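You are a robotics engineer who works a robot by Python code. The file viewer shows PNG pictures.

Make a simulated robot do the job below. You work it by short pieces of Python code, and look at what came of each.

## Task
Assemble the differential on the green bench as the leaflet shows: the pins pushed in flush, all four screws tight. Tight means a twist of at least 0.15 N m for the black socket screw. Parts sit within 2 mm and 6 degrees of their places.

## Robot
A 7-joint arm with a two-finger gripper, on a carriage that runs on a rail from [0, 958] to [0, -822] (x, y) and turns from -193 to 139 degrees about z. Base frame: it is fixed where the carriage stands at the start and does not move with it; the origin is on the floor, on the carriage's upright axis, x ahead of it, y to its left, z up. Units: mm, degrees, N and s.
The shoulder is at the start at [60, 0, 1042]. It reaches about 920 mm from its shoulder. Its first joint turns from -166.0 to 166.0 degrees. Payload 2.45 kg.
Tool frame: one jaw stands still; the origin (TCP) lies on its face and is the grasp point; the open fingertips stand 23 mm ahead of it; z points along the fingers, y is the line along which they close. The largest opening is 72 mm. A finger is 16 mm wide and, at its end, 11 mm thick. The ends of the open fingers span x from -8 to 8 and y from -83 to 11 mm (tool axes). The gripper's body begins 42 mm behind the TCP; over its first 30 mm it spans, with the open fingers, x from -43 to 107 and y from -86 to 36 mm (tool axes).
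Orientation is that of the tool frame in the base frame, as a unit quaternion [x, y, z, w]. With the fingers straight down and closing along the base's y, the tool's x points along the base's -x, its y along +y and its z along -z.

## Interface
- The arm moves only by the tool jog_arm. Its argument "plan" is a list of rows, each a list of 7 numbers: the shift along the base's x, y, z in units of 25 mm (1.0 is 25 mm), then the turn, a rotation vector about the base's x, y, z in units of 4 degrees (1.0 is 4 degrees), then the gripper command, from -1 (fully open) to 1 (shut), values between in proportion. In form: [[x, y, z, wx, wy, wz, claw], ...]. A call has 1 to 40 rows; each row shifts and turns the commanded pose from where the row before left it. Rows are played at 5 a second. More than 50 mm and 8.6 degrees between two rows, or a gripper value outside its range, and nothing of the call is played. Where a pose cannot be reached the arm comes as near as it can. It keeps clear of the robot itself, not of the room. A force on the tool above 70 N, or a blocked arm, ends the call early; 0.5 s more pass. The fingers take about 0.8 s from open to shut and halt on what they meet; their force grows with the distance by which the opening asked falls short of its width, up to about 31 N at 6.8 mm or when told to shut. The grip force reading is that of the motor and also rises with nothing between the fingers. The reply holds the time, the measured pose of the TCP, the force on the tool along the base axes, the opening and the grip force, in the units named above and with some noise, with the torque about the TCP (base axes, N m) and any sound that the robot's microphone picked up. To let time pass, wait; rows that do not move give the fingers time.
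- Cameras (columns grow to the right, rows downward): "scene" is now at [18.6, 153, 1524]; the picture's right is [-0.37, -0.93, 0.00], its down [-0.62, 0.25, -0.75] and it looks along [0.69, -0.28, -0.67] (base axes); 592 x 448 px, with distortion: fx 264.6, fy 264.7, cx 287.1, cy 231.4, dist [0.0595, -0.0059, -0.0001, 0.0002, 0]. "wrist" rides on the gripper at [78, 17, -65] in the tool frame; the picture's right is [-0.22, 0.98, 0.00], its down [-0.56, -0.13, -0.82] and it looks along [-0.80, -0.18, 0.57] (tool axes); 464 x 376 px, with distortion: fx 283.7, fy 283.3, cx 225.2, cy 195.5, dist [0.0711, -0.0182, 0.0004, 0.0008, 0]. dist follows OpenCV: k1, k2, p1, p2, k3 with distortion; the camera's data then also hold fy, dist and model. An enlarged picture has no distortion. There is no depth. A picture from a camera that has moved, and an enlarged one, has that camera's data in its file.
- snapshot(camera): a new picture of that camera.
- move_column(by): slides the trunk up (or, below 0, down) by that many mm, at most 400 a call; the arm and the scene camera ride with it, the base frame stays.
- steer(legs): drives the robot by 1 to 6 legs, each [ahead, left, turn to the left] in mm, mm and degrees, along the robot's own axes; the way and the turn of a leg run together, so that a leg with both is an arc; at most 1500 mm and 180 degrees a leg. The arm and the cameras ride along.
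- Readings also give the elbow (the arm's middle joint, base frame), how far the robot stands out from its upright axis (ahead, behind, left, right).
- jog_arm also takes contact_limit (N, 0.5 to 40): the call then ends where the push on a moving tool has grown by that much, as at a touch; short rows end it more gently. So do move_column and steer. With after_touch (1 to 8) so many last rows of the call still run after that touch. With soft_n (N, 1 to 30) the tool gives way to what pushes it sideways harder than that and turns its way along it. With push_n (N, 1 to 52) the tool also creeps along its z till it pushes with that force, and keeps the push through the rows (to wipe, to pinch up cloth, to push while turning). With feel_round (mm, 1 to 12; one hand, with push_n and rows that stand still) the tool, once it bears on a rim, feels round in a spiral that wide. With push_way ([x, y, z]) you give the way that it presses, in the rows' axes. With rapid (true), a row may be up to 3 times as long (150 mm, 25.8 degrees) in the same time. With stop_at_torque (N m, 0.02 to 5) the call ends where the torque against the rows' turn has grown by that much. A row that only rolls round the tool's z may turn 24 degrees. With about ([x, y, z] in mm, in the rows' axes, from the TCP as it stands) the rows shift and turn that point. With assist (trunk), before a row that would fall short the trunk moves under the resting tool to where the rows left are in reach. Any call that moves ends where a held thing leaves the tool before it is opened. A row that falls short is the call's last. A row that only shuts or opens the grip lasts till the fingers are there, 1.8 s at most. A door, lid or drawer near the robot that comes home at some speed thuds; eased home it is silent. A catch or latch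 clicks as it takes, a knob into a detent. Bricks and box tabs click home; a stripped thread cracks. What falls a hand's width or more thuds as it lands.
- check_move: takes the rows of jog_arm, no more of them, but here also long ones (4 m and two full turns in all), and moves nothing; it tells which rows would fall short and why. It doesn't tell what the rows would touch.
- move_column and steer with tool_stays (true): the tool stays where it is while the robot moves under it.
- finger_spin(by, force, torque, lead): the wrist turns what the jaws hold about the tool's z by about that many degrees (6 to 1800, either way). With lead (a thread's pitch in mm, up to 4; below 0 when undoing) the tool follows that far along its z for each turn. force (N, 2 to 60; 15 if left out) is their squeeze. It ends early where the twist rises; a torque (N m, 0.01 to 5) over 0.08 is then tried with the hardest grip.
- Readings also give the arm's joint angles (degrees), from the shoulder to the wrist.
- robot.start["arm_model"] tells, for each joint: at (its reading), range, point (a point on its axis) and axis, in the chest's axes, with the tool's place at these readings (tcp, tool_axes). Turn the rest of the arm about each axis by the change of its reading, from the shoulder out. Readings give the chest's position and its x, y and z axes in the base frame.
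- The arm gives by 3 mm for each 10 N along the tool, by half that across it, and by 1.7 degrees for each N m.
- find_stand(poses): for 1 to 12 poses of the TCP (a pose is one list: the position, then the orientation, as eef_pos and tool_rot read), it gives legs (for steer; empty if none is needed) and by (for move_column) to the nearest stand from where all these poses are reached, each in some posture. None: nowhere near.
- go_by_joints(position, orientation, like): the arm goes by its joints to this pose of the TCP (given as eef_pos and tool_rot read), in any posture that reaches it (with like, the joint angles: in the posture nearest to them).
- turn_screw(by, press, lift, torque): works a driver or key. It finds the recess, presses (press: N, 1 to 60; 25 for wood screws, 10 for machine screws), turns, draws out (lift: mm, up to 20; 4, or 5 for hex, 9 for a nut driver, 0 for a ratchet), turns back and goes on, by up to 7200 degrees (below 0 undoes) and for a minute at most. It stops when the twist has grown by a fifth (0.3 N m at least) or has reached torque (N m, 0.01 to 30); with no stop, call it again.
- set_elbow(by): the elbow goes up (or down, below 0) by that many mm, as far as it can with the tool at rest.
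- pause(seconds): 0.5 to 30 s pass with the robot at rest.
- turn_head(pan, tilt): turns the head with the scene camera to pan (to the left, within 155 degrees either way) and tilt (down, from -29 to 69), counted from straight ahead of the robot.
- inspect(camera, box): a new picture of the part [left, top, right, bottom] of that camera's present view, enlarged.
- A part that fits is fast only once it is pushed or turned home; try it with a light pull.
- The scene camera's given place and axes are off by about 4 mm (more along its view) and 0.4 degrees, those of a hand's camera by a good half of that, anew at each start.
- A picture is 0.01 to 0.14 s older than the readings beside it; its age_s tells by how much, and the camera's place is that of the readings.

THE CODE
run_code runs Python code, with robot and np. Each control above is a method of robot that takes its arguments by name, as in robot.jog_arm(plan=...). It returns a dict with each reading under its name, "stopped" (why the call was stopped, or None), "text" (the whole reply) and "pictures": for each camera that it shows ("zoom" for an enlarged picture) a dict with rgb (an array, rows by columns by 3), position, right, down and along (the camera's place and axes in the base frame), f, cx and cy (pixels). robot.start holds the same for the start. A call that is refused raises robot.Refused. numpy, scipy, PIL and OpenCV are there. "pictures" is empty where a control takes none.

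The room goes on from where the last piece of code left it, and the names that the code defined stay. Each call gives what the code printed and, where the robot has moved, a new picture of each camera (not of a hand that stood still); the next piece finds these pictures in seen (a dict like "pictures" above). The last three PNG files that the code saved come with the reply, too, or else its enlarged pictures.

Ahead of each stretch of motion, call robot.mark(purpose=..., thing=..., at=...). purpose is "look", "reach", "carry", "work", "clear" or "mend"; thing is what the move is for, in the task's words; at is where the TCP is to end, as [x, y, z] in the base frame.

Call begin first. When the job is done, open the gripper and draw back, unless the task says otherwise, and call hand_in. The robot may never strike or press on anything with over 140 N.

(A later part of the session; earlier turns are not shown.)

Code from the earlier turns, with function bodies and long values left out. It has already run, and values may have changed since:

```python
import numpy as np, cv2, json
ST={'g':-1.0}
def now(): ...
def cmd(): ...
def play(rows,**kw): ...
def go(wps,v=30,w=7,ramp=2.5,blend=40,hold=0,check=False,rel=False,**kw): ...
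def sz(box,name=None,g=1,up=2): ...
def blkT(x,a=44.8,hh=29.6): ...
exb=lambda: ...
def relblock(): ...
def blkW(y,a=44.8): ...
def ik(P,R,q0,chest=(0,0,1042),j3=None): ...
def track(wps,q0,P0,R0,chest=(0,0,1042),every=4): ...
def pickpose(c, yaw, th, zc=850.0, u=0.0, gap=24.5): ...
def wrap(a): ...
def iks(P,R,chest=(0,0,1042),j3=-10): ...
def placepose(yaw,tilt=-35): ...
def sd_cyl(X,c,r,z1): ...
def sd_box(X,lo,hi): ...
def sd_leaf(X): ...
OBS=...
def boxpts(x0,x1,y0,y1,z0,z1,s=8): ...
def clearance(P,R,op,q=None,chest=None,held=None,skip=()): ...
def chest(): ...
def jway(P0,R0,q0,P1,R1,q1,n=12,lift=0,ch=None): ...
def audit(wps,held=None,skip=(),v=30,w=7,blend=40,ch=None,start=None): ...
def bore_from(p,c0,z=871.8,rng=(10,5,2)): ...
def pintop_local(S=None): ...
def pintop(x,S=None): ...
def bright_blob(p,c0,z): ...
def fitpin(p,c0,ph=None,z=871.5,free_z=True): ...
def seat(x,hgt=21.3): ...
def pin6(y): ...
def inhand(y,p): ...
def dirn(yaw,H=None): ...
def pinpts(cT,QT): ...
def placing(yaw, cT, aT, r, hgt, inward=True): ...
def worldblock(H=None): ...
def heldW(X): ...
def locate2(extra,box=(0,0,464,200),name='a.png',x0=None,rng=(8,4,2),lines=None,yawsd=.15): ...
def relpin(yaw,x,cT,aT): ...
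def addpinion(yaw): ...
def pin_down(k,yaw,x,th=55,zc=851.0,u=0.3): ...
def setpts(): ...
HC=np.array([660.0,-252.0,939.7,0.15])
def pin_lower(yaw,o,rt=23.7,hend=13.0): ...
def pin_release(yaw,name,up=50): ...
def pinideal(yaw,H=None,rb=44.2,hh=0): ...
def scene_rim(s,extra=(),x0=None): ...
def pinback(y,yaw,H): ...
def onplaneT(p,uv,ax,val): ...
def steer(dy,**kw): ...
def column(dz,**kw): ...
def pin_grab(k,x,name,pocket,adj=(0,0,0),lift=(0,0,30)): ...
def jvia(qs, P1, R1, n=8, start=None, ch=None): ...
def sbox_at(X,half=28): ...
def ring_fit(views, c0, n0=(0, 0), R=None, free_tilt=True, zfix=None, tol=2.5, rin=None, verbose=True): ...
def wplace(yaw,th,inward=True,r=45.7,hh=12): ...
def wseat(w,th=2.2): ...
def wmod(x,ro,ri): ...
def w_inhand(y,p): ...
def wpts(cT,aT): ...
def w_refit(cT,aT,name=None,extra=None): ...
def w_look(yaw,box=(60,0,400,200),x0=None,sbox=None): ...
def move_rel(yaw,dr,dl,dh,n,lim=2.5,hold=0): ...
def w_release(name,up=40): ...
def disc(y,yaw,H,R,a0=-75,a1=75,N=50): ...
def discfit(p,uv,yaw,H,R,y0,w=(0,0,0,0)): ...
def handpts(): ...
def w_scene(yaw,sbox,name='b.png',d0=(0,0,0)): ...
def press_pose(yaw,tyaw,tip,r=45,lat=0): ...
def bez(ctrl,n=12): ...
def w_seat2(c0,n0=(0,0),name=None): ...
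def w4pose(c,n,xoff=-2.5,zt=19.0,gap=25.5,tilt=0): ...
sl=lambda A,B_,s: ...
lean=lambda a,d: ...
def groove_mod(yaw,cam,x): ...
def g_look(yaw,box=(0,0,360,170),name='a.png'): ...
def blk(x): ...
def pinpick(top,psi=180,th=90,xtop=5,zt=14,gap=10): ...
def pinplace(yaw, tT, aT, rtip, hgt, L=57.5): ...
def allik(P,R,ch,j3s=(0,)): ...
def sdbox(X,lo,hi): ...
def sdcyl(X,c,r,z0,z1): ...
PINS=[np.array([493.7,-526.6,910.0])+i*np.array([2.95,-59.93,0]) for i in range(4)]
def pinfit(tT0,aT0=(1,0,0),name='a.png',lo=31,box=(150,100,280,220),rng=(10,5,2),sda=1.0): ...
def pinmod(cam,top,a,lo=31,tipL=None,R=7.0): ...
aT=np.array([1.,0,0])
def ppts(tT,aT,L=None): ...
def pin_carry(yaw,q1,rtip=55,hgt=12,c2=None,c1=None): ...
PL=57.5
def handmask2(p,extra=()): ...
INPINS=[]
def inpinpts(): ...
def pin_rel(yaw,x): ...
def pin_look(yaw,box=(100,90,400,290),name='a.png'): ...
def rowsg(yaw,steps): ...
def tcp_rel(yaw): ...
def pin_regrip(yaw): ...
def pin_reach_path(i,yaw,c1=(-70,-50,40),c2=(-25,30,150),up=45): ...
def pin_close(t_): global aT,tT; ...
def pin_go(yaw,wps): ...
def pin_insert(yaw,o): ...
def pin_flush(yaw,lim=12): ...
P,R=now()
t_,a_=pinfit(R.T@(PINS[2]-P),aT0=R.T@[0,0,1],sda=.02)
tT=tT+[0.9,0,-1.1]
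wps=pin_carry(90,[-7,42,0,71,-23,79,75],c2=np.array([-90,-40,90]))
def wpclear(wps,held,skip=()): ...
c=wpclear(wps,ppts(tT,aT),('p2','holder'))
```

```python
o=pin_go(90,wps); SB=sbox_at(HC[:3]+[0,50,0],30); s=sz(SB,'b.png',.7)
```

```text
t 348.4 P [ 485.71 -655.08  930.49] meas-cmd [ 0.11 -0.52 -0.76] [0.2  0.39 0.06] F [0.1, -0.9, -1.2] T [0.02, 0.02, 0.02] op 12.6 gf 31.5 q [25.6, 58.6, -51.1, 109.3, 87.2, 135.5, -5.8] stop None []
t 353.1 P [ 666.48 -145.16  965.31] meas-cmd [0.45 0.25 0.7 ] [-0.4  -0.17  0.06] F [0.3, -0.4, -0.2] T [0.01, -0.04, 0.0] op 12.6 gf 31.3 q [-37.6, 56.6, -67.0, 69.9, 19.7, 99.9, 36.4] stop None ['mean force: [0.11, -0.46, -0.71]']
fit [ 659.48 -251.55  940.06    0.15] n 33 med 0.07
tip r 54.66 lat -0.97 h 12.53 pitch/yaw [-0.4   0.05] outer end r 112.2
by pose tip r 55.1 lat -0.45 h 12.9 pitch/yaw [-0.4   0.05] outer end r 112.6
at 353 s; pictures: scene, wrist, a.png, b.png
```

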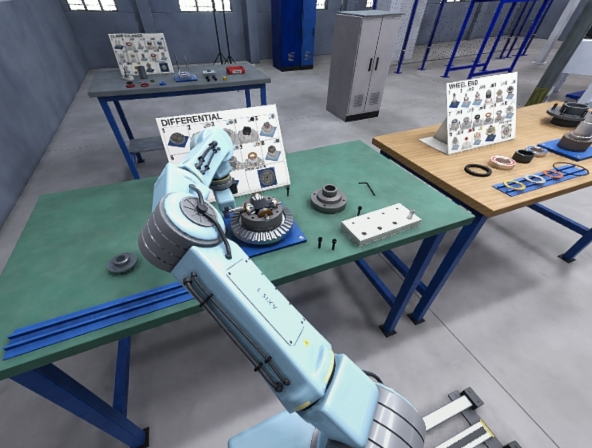

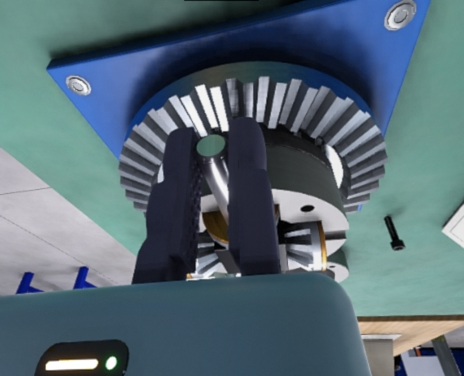

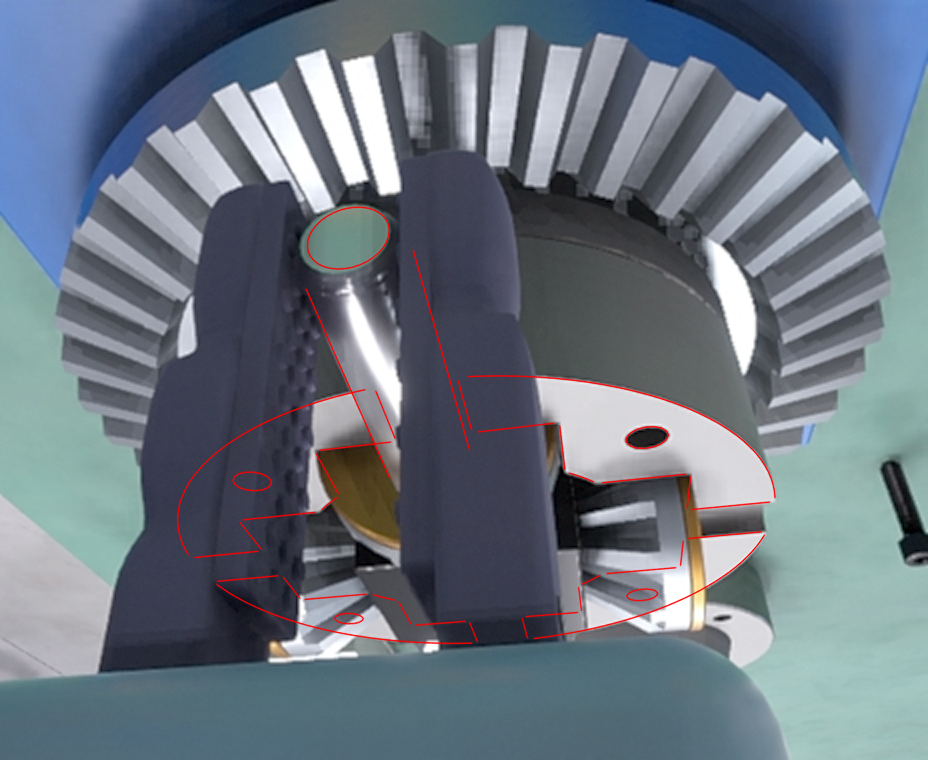

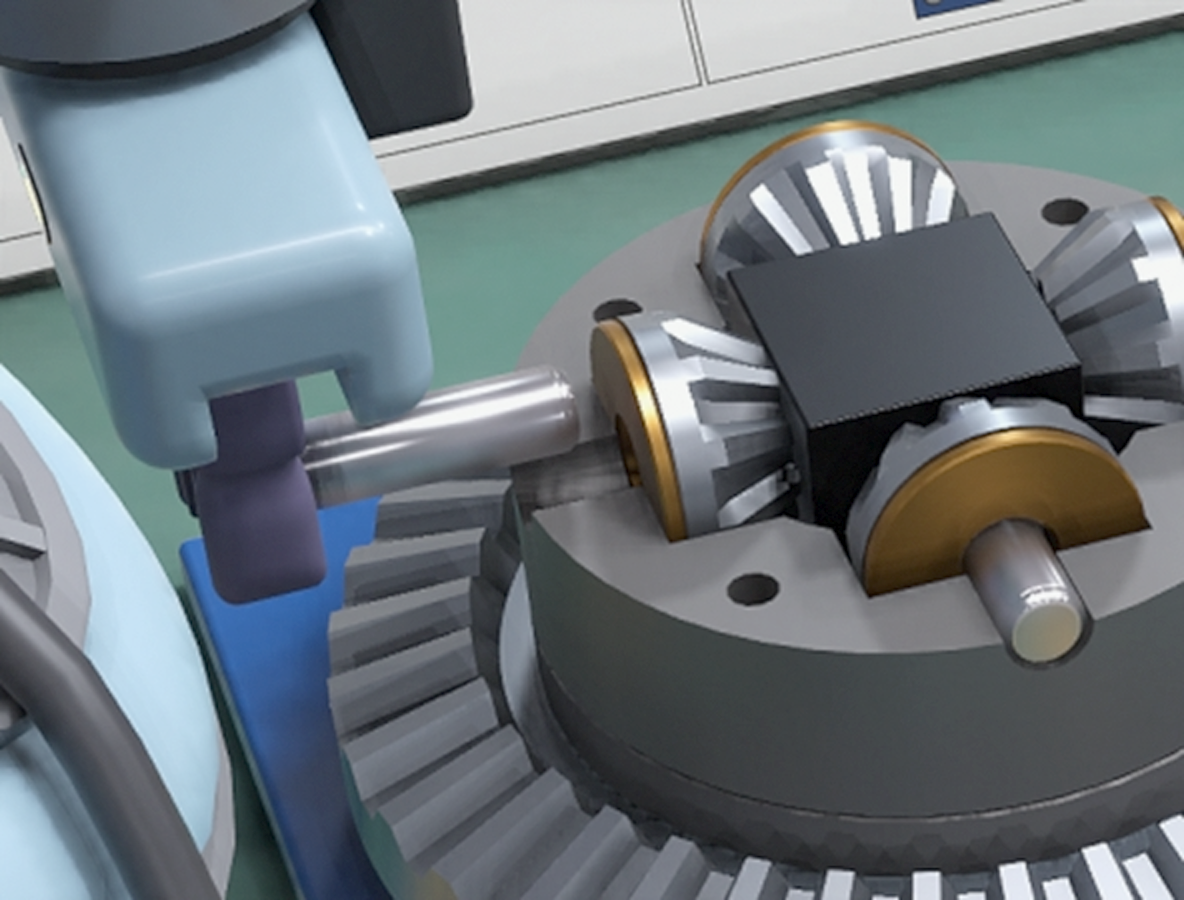

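```python
def pin_insert(yaw,o):
    r=play(move_rel(yaw,51.5-o[0],-o[1]*.85,-(o[2]-2.0),3)+move_rel(yaw,0,0,-4.6,7),contact_limit=2)
    o=pin_look(yaw,name='b.png'); op=pin_rel(yaw,HC); o=.6*o+.4*op
    if abs(o[1])<1.2 and -2.6<o[2]<.6:
        trav=o[0]+PL-(tT[0]+8)-66.5; dh=-0.8-o[2]
        r=play(move_rel(yaw,-4,0,dh*.5,3)+move_rel(yaw,-8,0,0,5)+move_rel(yaw,-(trav-12),0,0,7),contact_limit=10)
        o=pin_look(yaw,box=(100,90,420,330)); return r,o
    return None,o
r,o=pin_insert(90,o); s=sz(SB,'c.png',.7); print(ST['r']['elbow'])
```

```text
t 354.5 P [ 667.4  -148.16  955.18] meas-cmd [2.02 0.32 5.45] [-0.18 -0.14  0.  ] F [-0.5, -0.2, -0.5] T [0.04, -0.01, -0.01] op 12.6 gf 31.0 q [-37.4, 57.1, -66.7, 70.9, 20.7, 98.4, 36.3] stop stopped in row 4: the force on the tool changed by as much as was asked; the commanded pose now lies on the row's line, as far along as the tool got []
fit [ 660.15 -250.28  939.5     0.15] n 12 med 0.01
tip r 50.42 lat -1.16 h 2.83 pitch/yaw [-0.24  0.01] outer end r 107.9
by pose tip r 52.14 lat -1.31 h 2.63 pitch/yaw [-0.24  0.01] outer end r 109.6
tip r 52.14 lat -1.31 h 2.63 pitch/yaw [-0.24  0.01] outer end r 109.6
[357.0, -45.0, 1160.6]
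at 354 s; pictures: scene, wrist, b.png, c.png
```

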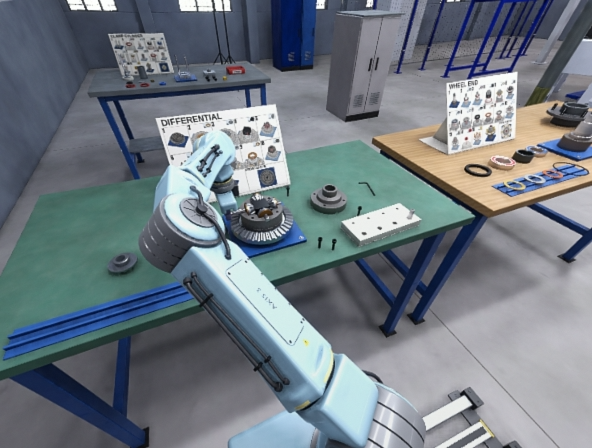

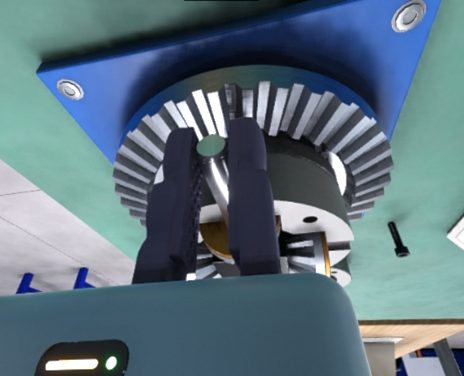

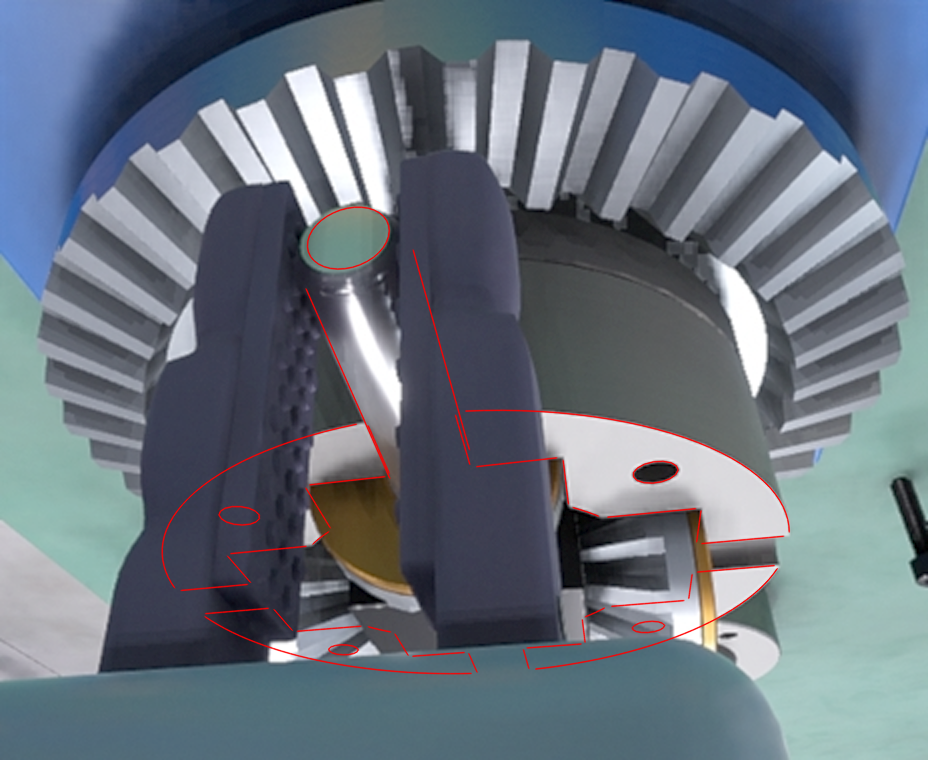

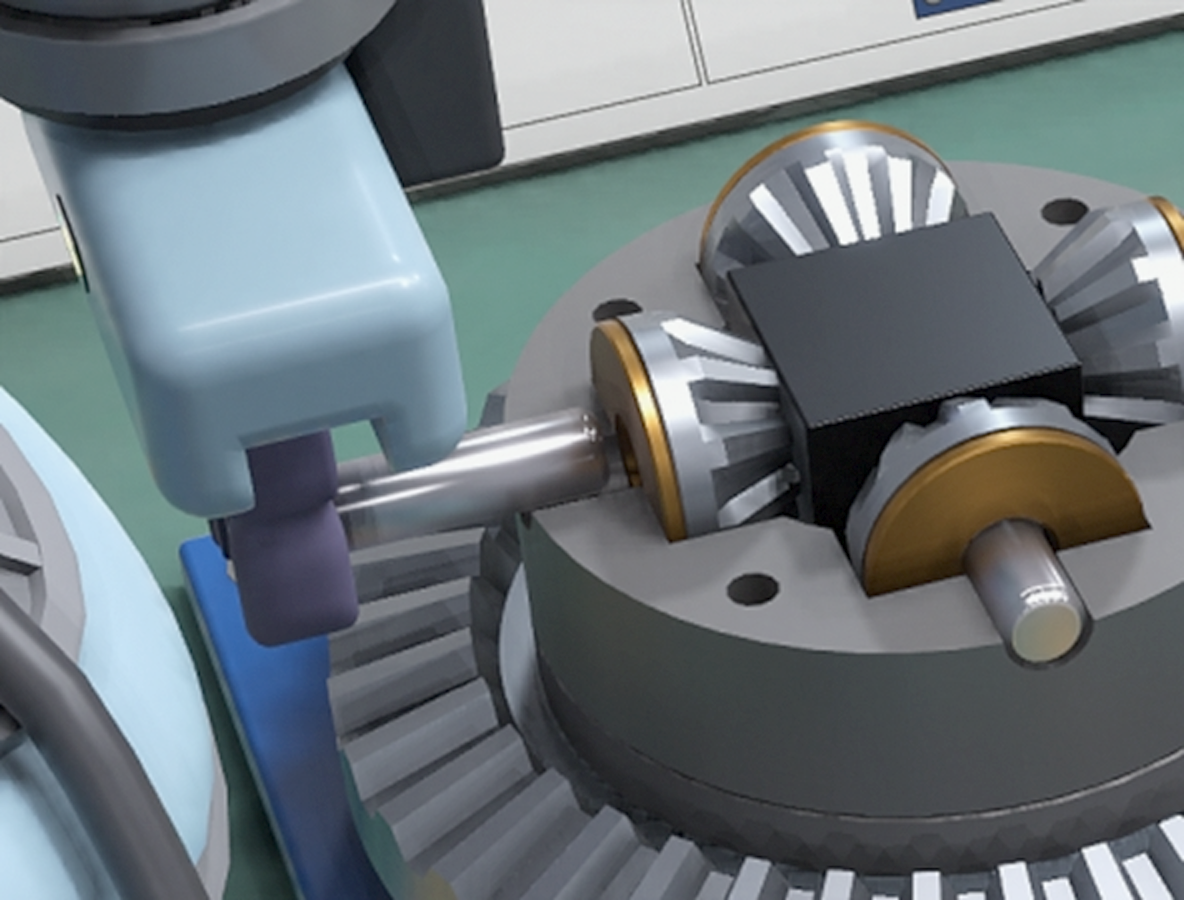

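```python
def pin_slide(yaw):
    o=pin_look(yaw,name='b.png'); op=pin_rel(yaw,HC); o=.6*o+.4*op
    if abs(o[1])<1.2 and -2.6<o[2]<.6:
        trav=o[0]+PL-(tT[0]+8)-66.5; dh=-0.8-o[2]
        r=play(move_rel(yaw,-4,0,dh*.5,3)+move_rel(yaw,-8,0,0,5)+move_rel(yaw,-(trav-12),0,0,7),contact_limit=10)
        return r,pin_look(yaw,box=(100,90,420,330))
    return None,o
r=play(move_rel(90,0,1.5,-.6,2)+move_rel(90,0,0,-3.6,5),contact_limit=2.5)
r,o=pin_slide(90); s=sz(SB,'c.png',.7)
```

```text
t 356.8 P [ 665.65 -148.45  953.18] meas-cmd [-0.25 -0.28  2.2 ] [-0.19  0.01  0.08] F [0.4, 0.2, 0.6] T [-0.01, 0.0, 0.03] op 12.6 gf 30.5 q [-37.7, 57.1, -66.7, 71.6, 21.1, 97.7, 36.2] stop stopped in row 7: the force on the tool changed by as much as was asked; the commanded pose now lies on the row's line, as far along as the tool got []
fit [ 659.79 -249.42  940.92    0.15] n 12 med 0.01
tip r 49.22 lat 0.16 h -0.42 pitch/yaw [-0.43  0.09] outer end r 106.7
by pose tip r 51.8 lat 0.36 h 0.8 pitch/yaw [-0.43  0.09] outer end r 109.3
tip r 51.8 lat 0.36 h 0.8 pitch/yaw [-0.43  0.09] outer end r 109.3
t 360.1 P [ 665.67 -174.11  952.18] meas-cmd [-0.06  2.15 -0.71] [ 0.16 -0.23  0.1 ] F [5.7, 1.7, 0.5] T [0.04, -0.06, 0.03] op 12.6 gf 31.1 q [-35.6, 56.3, -66.1, 72.8, 21.1, 96.5, 34.1] stop None []
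fit [ 659.82 -250.9   939.56    0.14] n 45 med 0.07
tip r 25.07 lat 0.09 h -0.23 pitch/yaw [-0.27  0.2 ] outer end r 82.6
by pose tip r 26.17 lat 0.26 h -0.37 pitch/yaw [-0.27  0.2 ] outer end r 83.7
at 360 s; pictures: scene, wrist, b.png, a.png, c.png
```

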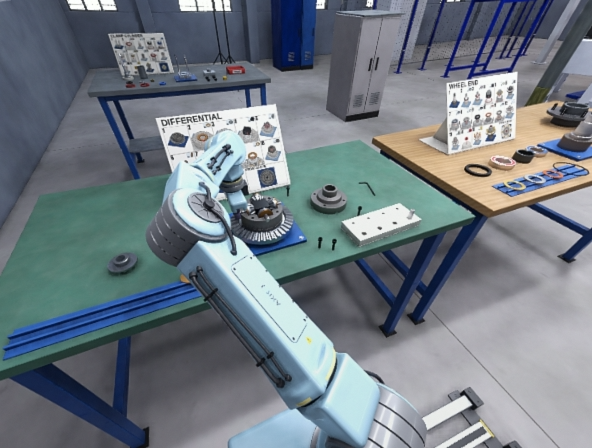

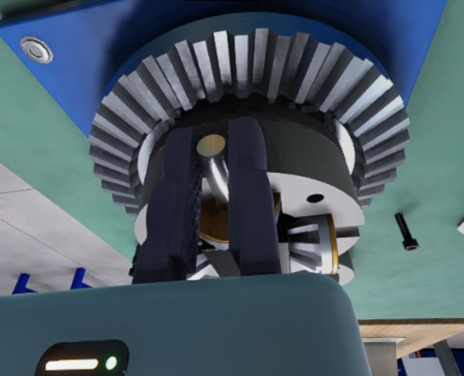

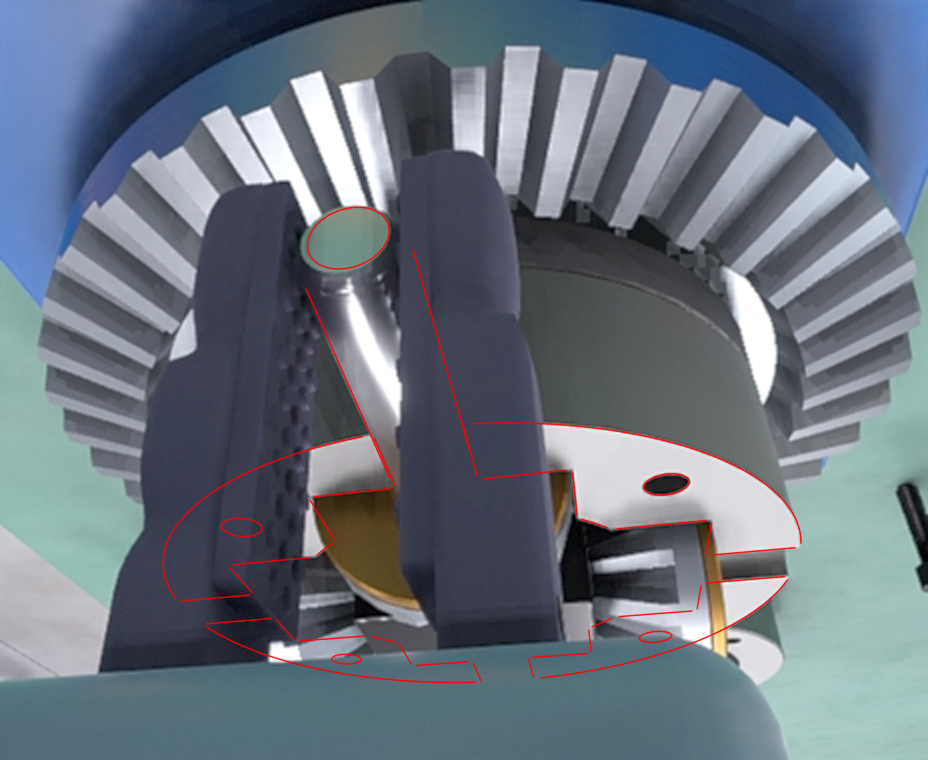

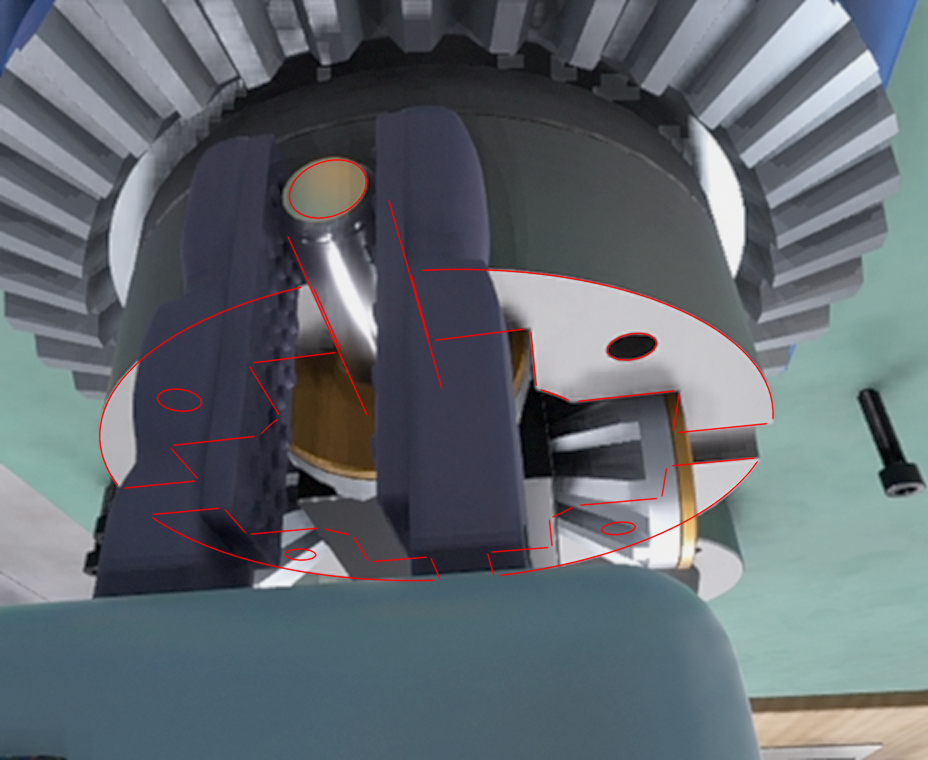

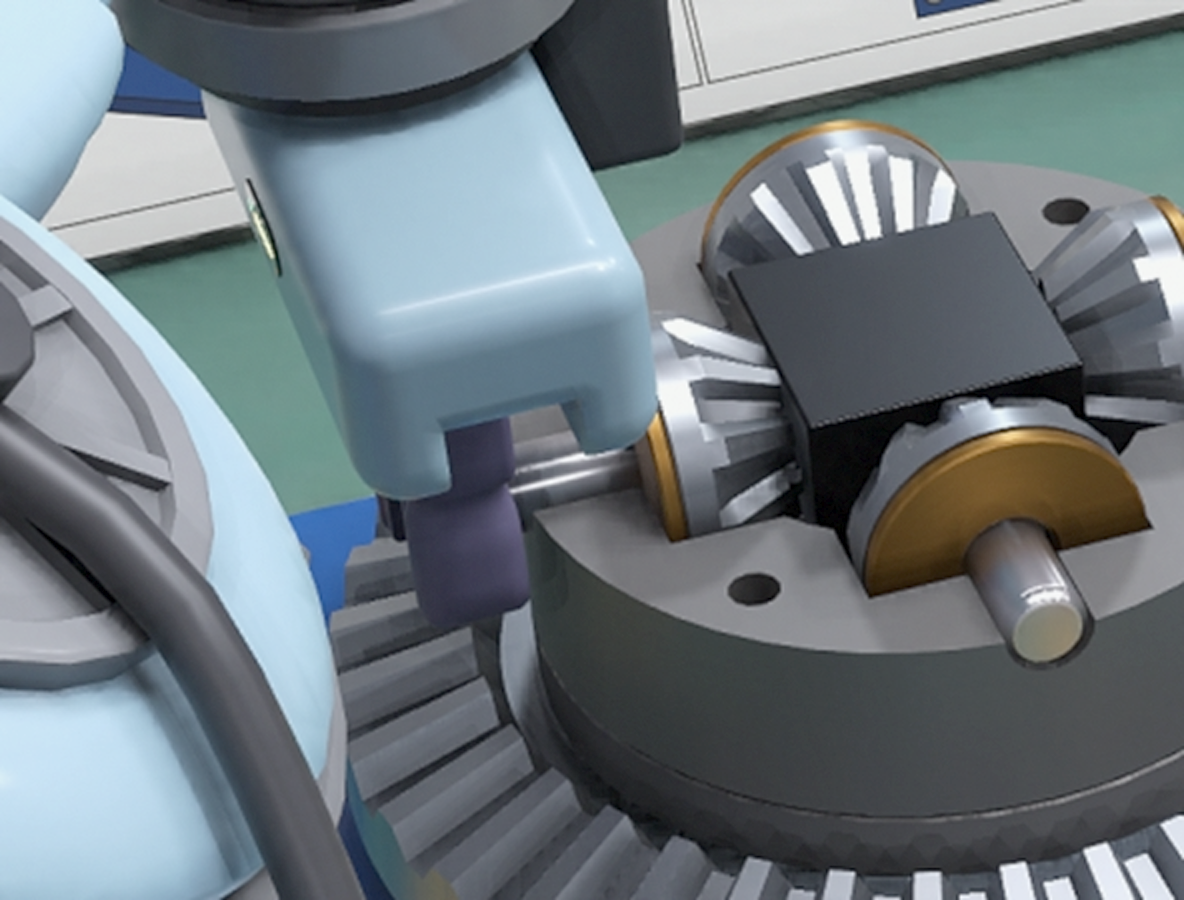

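```python
r,o=pin_flush(90); s=sz(SB,'c.png',.7)
OBS.pop('p2'); INPINS.append(90)
wps=pin_reach_path(3,90,c1=(-60,0,90),c2=(-25,60,190),up=55); qe=audit(wps,v=40,w=8.4,blend=14); print(wpclear(wps,None))
```

```text
t 361.1 P [ 666.08 -174.29  952.12] meas-cmd [ 0.46  1.53 -0.66] [ 0.13 -0.22  0.16] F [1.9, 0.7, 0.1] T [-0.02, -0.03, -0.01] op 18.7 gf 0.1 q [-35.4, 56.4, -66.0, 72.6, 21.1, 96.5, 34.1] stop None ['mean force: [1.36, 0.25, -0.13]']
tcp r,lat,h [77.7  -6.28 12.42]
t 362.9 P [ 658.86 -156.5   948.64] meas-cmd [-0.73 -0.26 -1.13] [0.21 0.13 0.14] F [-0.3, 0.3, 0.1] T [0.0, 0.02, 0.02] op 0.1 gf 24.1 q [-37.8, 56.2, -66.1, 74.3, 21.4, 95.6, 35.4] stop None []
tcp r,lat,h [95.5   0.89  8.94]
t 366.4 P [ 659.27 -179.41  951.4 ] meas-cmd [-0.83  3.03 -0.66] [0.7  0.36 0.16] F [-3.3, 8.6, 0.6] T [0.15, 0.04, -0.01] op 0.1 gf 25.3 q [-35.4, 55.4, -65.2, 74.3, 20.7, 95.8, 33.5] stop None []
tcp r,lat,h [72.6   0.54 11.7 ]
23 rows; maxstep [ 5.  5.  0.  4. 15.  6.  5.] ikerr 0.0 minJ6 95.0 end [ 26.  75. -65.  96.  94. 149.   1.] 
 {'finger': ('case', 2.1, 0), 'body': ('bench', 15.3, 22), 'wrist': ('bench', 55.9, 22), 'arm': ('bench', 85.7, 22)}
every row is in reach
[4.5, 34.8, 43.4, 52.4, 67.9, 70.4, 84.2, 110.2, 138.2, 155.2, 153.2, 156.1, 146.0, 123.7, 95.8, 61.3, 32.3, 4.2, -4.8]
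at 366 s; pictures: scene, wrist, c.png
```

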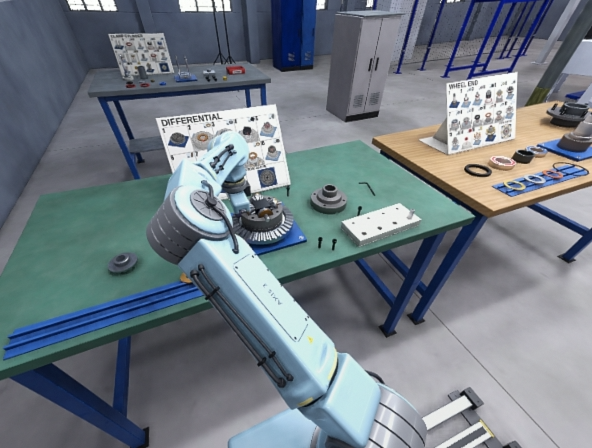

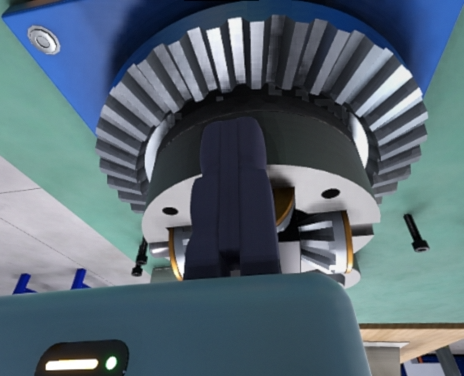

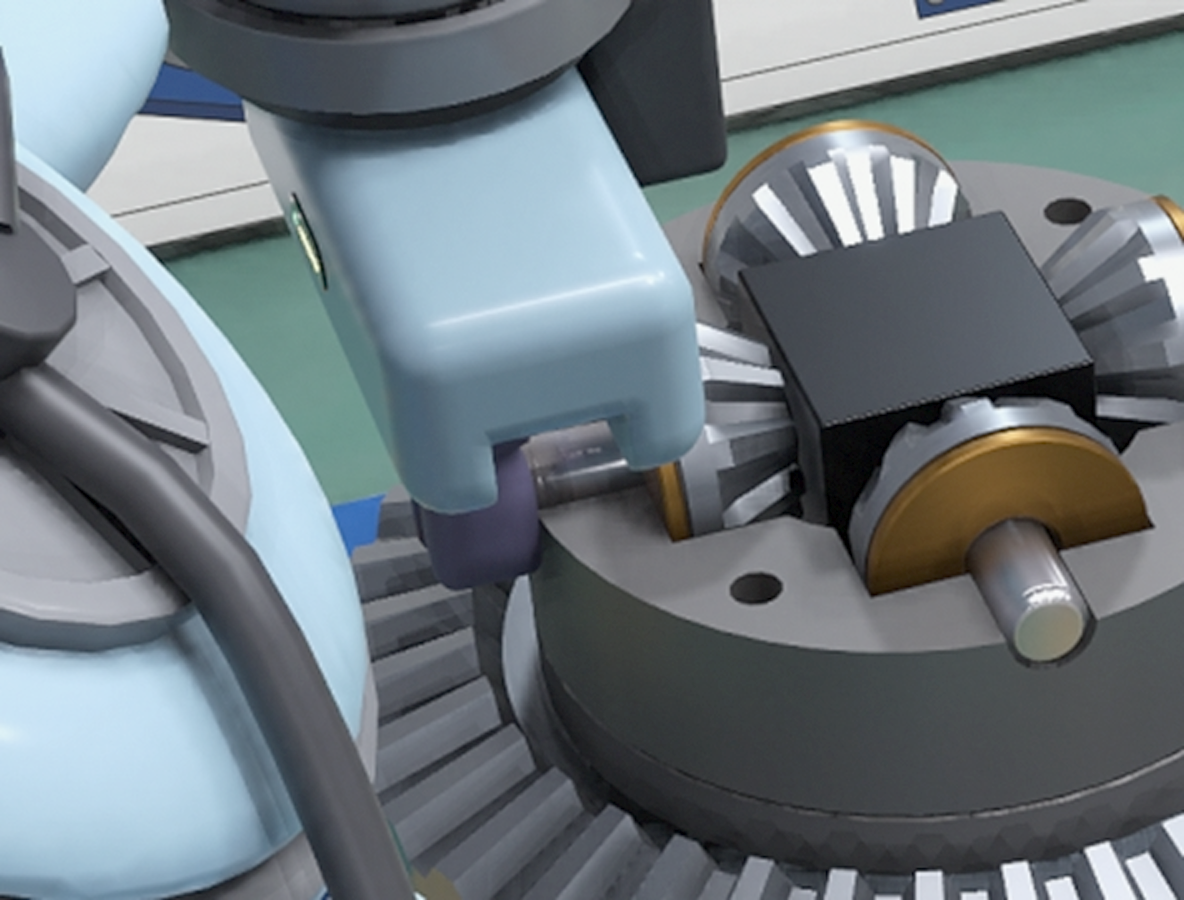

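```python
robot.mark(purpose='reach',thing='pin',at=wps[-1][0].round().tolist())
r=go(wps,v=34,w=7,blend=14,ramp=4,hold=1)
P,R=now(); print(R.T@(PINS[3]-P),r['elbow']); t_,a_=pinfit(R.T@(PINS[3]-P),aT0=R.T@[0,0,1],sda=.02); print(t_,a_)
s=sz(sbox_at(HC[:3]+[0,0,0],28),'b.png',.7)
```

```text
t 372.4 P [ 488.8 -717.8  905.2] meas-cmd [ 0.31 -0.52  0.25] [-0.   -0.21  0.04] F [-0.2, -0.1, -0.2] T [0.03, 0.02, 0.0] op 28.2 gf 0.0 q [33.2, 64.9, -48.7, 96.2, 91.1, 132.6, -0.1] stop None []
[  4.75 -11.41  13.77] [358.8, -464.3, 1101.5]
fit [  5.5  -10.74  14.34  -0.    -0.  ] n 58 med 0.46
[  5.5  -10.74  14.34] [ 1. -0.  0.]
at 372 s; pictures: scene, wrist, a.png, b.png
```

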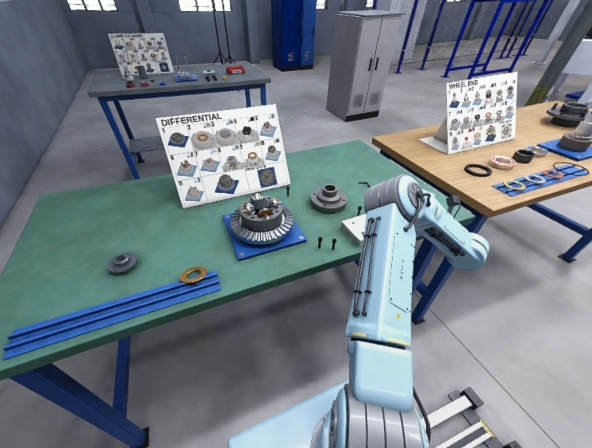

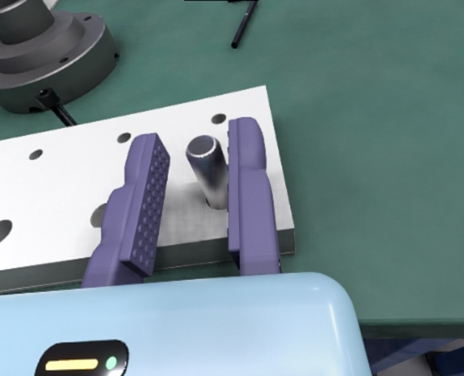

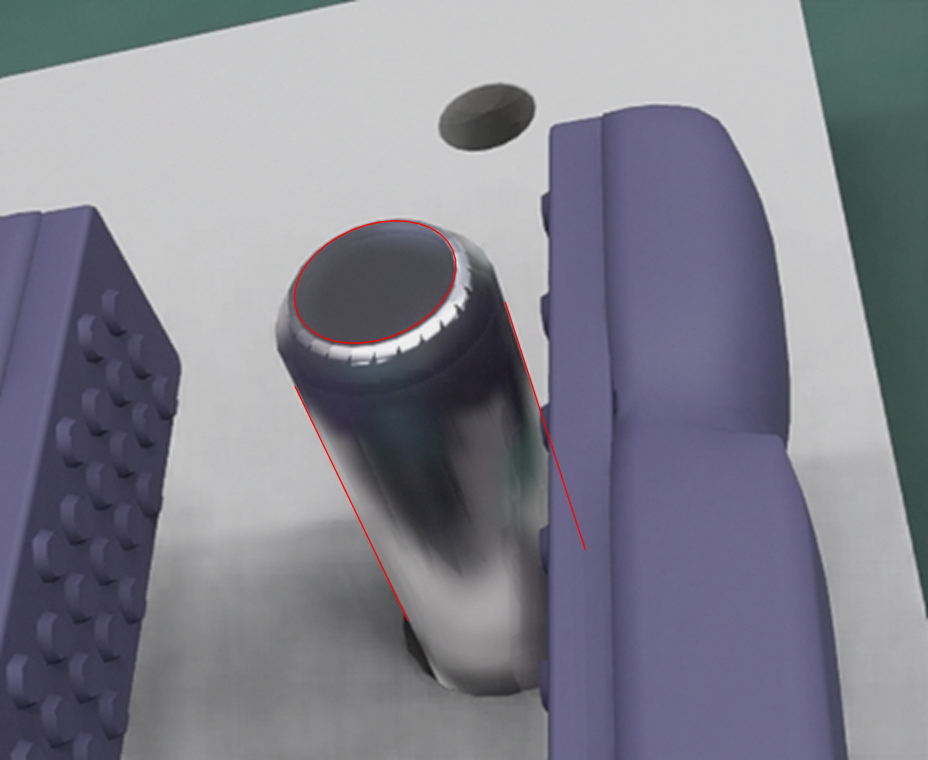

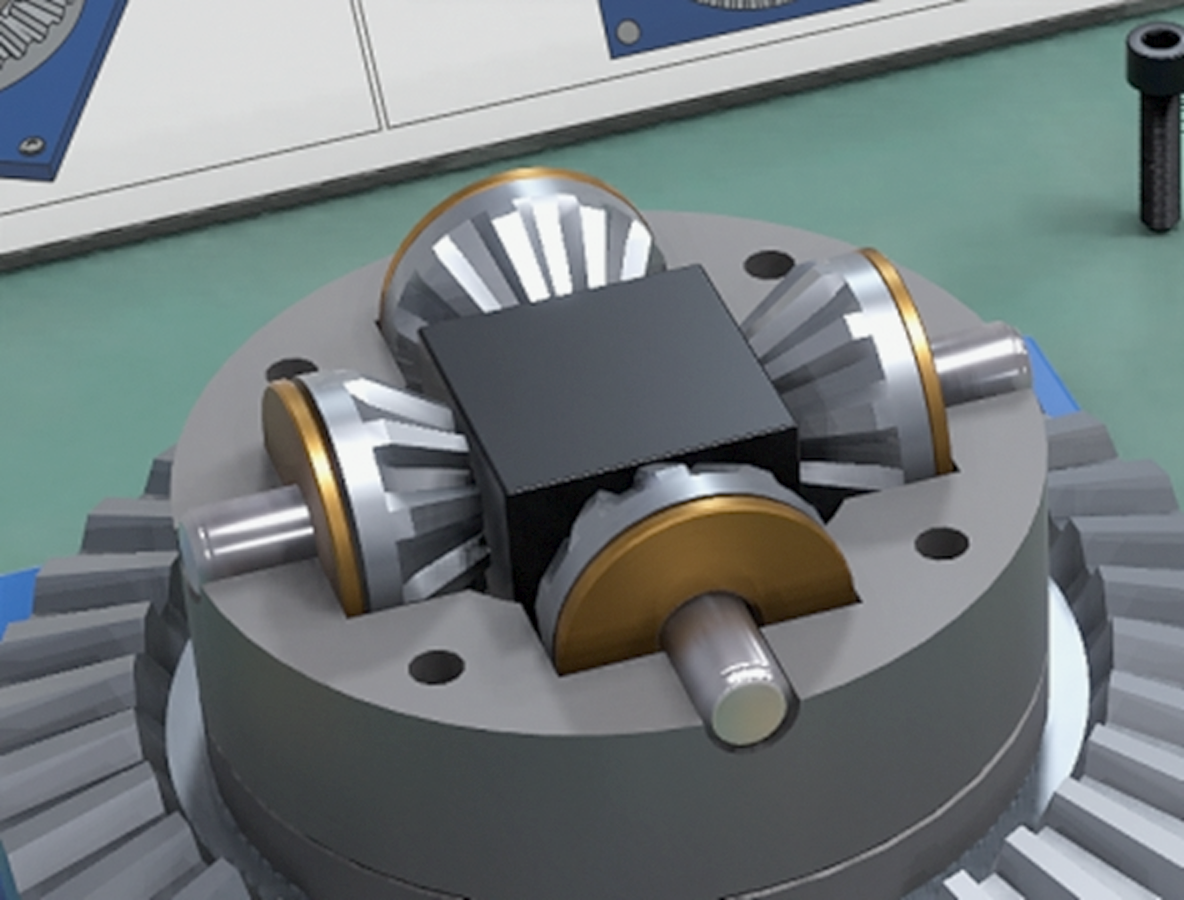

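```python
r=pin_close(t_); tT=tT+[0.6,0,-0.7]
robot.mark(purpose='carry',thing='pin',at=pinplace(0,tT,aT,23,0,PL)[0].round().tolist())
r=column(100,contact_limit=14)
P0,R0=cmd(); q0=r['joint angles']; P1,R1=pinplace(0,tT,aT,54,12,PL); Pe=P1+[2,0,22]
w2=jway(P0,R0,q0,Pe,R1,[2,64,0,42,-26,88,152],n=16)
B=bez([P0,P0+[20,90,60],Pe+[-20,-150,60],Pe],16)
wps=[(b,R) for b,(P,R) in zip(B,w2)]+[(P1,R1)]
qe=audit(wps,held=ppts(tT,aT),skip=('p3',),v=38,w=8,blend=14); print(wpclear(wps,ppts(tT,aT),('p3',)))
```

```text
t 374.3 P [ 488.22 -714.28  906.2 ] meas-cmd [-0.47 -0.56  1.45] [-0.08 -0.18 -0.12] F [-0.1, 0.3, -0.6] T [0.01, -0.02, 0.01] op 13.0 gf 31.5 q [32.9, 64.4, -48.6, 97.1, 90.8, 132.7, -0.7] stop None ['mean force: [0.28, -0.03, -0.01]']
fit [ 6.19 -6.49 13.17 -0.01 -0.01] n 31 med 0.23
[ 6.19 -6.49 13.17] [ 1. -0.  0.]
tT [ 5.09 -6.4  14.37]
t 381.2 P [ 488.81 -714.12 1005.03] meas-cmd [ 0.29 -0.21 -0.23] [-0.02 -0.06 -0.09] F [-0.1, -0.2, -0.9] T [0.0, 0.01, -0.03] op 13.0 gf 31.1 q [32.5, 64.8, -49.3, 97.1, 91.0, 133.3, -0.6] stop None []
[0.6, -232.4, 1049.6]
21 rows; maxstep [5. 2. 0. 6. 7. 7. 9.] ikerr 0.0 minJ6 99.0 end [-11.  70. -50.  40.  16.  99. 131.] 
 {'finger': ('case', 32.0, 20), 'body': ('set0', 54.6, 20), 'wrist': ('set0', 95.7, 20), 'arm': ('set0', 125.9, 20), 'held': ('case', 6.0, 20)}
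every row is in reach
[85.4, 94.1, 101.9, 109.0, 111.5, 114.2, 117.7, 106.2, 102.0, 105.8, 103.0, 80.4, 56.1, 41.9, 25.6, 9.7, 6.0]
at 381 s; pictures: scene, wrist, a.png
```

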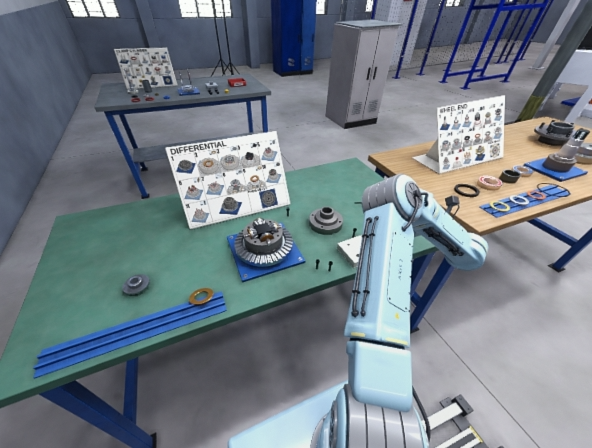

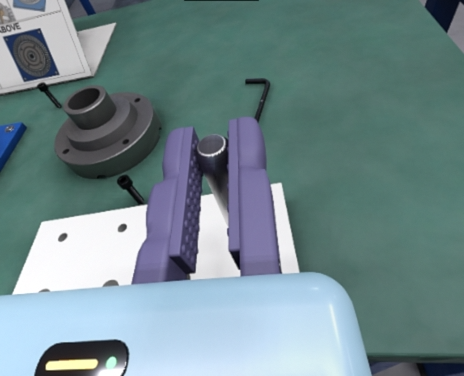

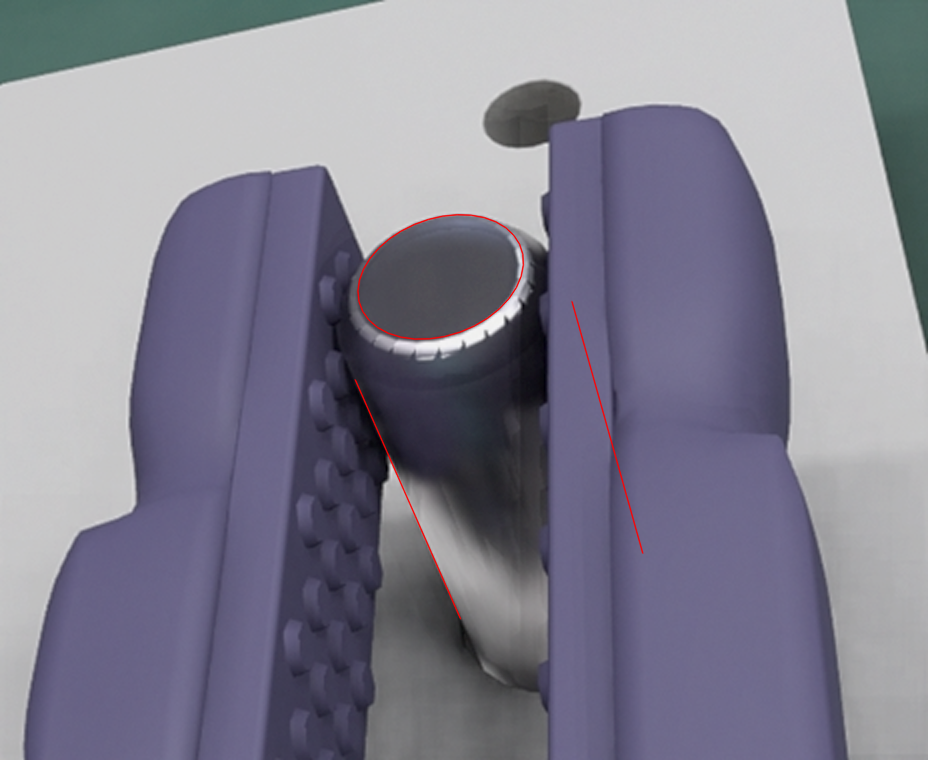

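```python
r=go(wps,v=36,w=7.5,blend=14,ramp=3.5,hold=2); o=pin_look(0); print(r['elbow'])
```

```text
t 386.4 P [ 766.35 -258.92  967.61] meas-cmd [ 0.66 -1.    2.8 ] [ 0.41 -0.12 -0.26] F [0.2, -0.7, -0.3] T [-0.03, -0.02, -0.02] op 13.0 gf 30.3 q [-14.7, 82.3, -92.9, 38.5, 46.4, 121.0, 114.7] stop None ['mean force: [-0.1, -0.1, -0.37]']
fit [ 661.07 -252.86  939.68    0.15] n 19 med 0.0
tip r 53.52 lat 0.39 h 14.2 pitch/yaw [ 0.12 -0.26] outer end r 111.0
by pose tip r 54.58 lat -0.47 h 14.18 pitch/yaw [ 0.12 -0.26] outer end r 112.1
[456.0, -164.0, 1106.1]
at 386 s; pictures: scene, wrist, a.png
```

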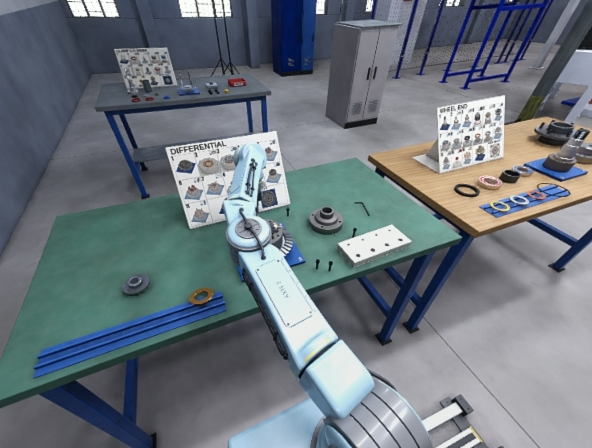

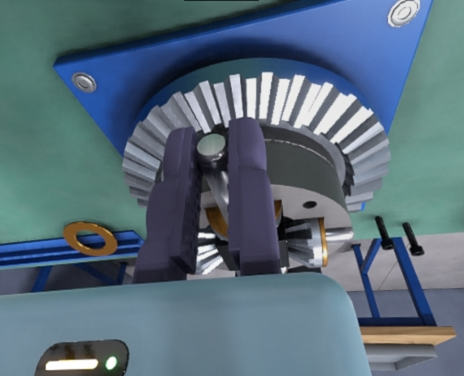

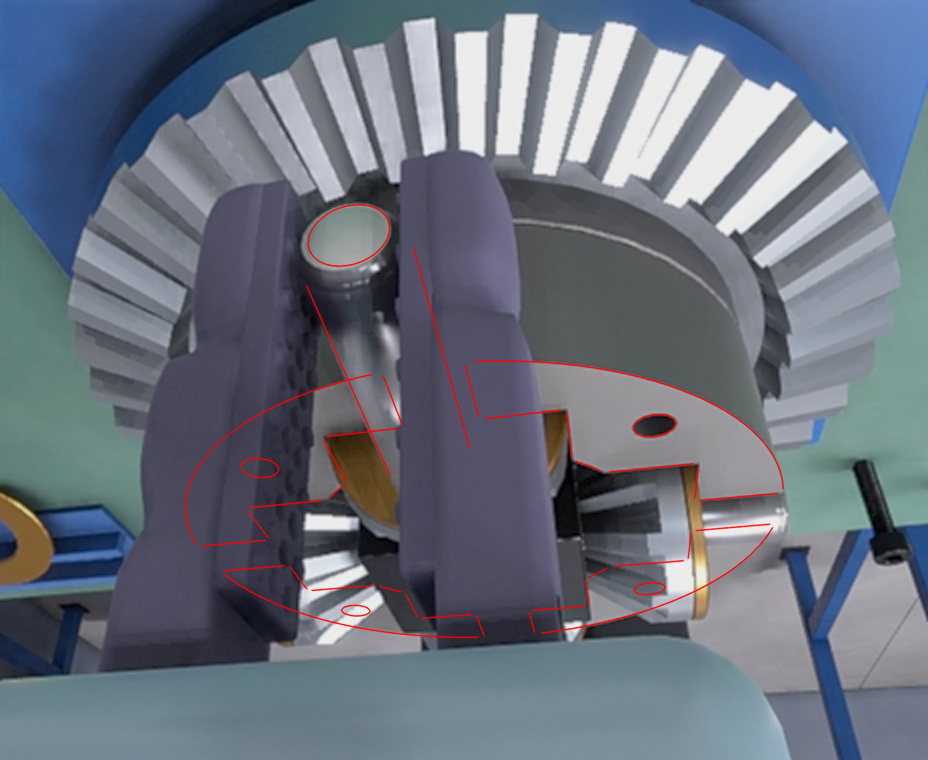

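```python
o=np.array([53.9,0.1,14.2])
r=play(move_rel(0,51.5-o[0],-o[1]*.85,-(o[2]-2.5),4)+move_rel(0,0,0,-4.6,7),contact_limit=2.5)
r,o=pin_slide(0); print(ST['r']['elbow'])
```

```text
t 389.0 P [ 764.33 -258.32  952.71] meas-cmd [0.8  0.04 3.21] [-0.04 -0.   -0.24] F [-0.4, -0.4, 0.0] T [0.0, 0.07, 0.04] op 13.0 gf 30.8 q [-16.1, 84.5, -95.1, 41.9, 48.8, 120.6, 113.2] stop stopped in row 10: the force on the tool changed by as much as was asked; the commanded pose now lies on the row's line, as far along as the tool got []
fit [ 661.74 -252.    939.59    0.15] n 11 med 0.11
tip r 50.8 lat 0.07 h -0.57 pitch/yaw [ 0.02 -0.28] outer end r 108.3
by pose tip r 52.54 lat 0.07 h -0.68 pitch/yaw [ 0.02 -0.28] outer end r 110.0
tip r 52.54 lat 0.07 h -0.68 pitch/yaw [ 0.02 -0.28] outer end r 110.0
t 392.4 P [ 735.38 -259.02  952.84] meas-cmd [-0.18 -0.78  0.28] [-0.01 -0.15  0.04] F [1.6, 0.4, -0.1] T [-0.01, -0.08, 0.0] op 13.0 gf 31.1 q [-22.4, 83.8, -93.6, 56.2, 46.7, 118.8, 106.0] stop None []
fit [ 660.87 -252.36  939.7     0.15] n 29 med 0.06
tip r 22.75 lat -0.23 h -0.69 pitch/yaw [ 0.17 -0.24] outer end r 80.2
by pose tip r 23.62 lat -0.6 h -0.69 pitch/yaw [ 0.17 -0.24] outer end r 81.1
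[445.3, -110.6, 1096.1]
at 392 s; pictures: scene, wrist, b.png, a.png
```

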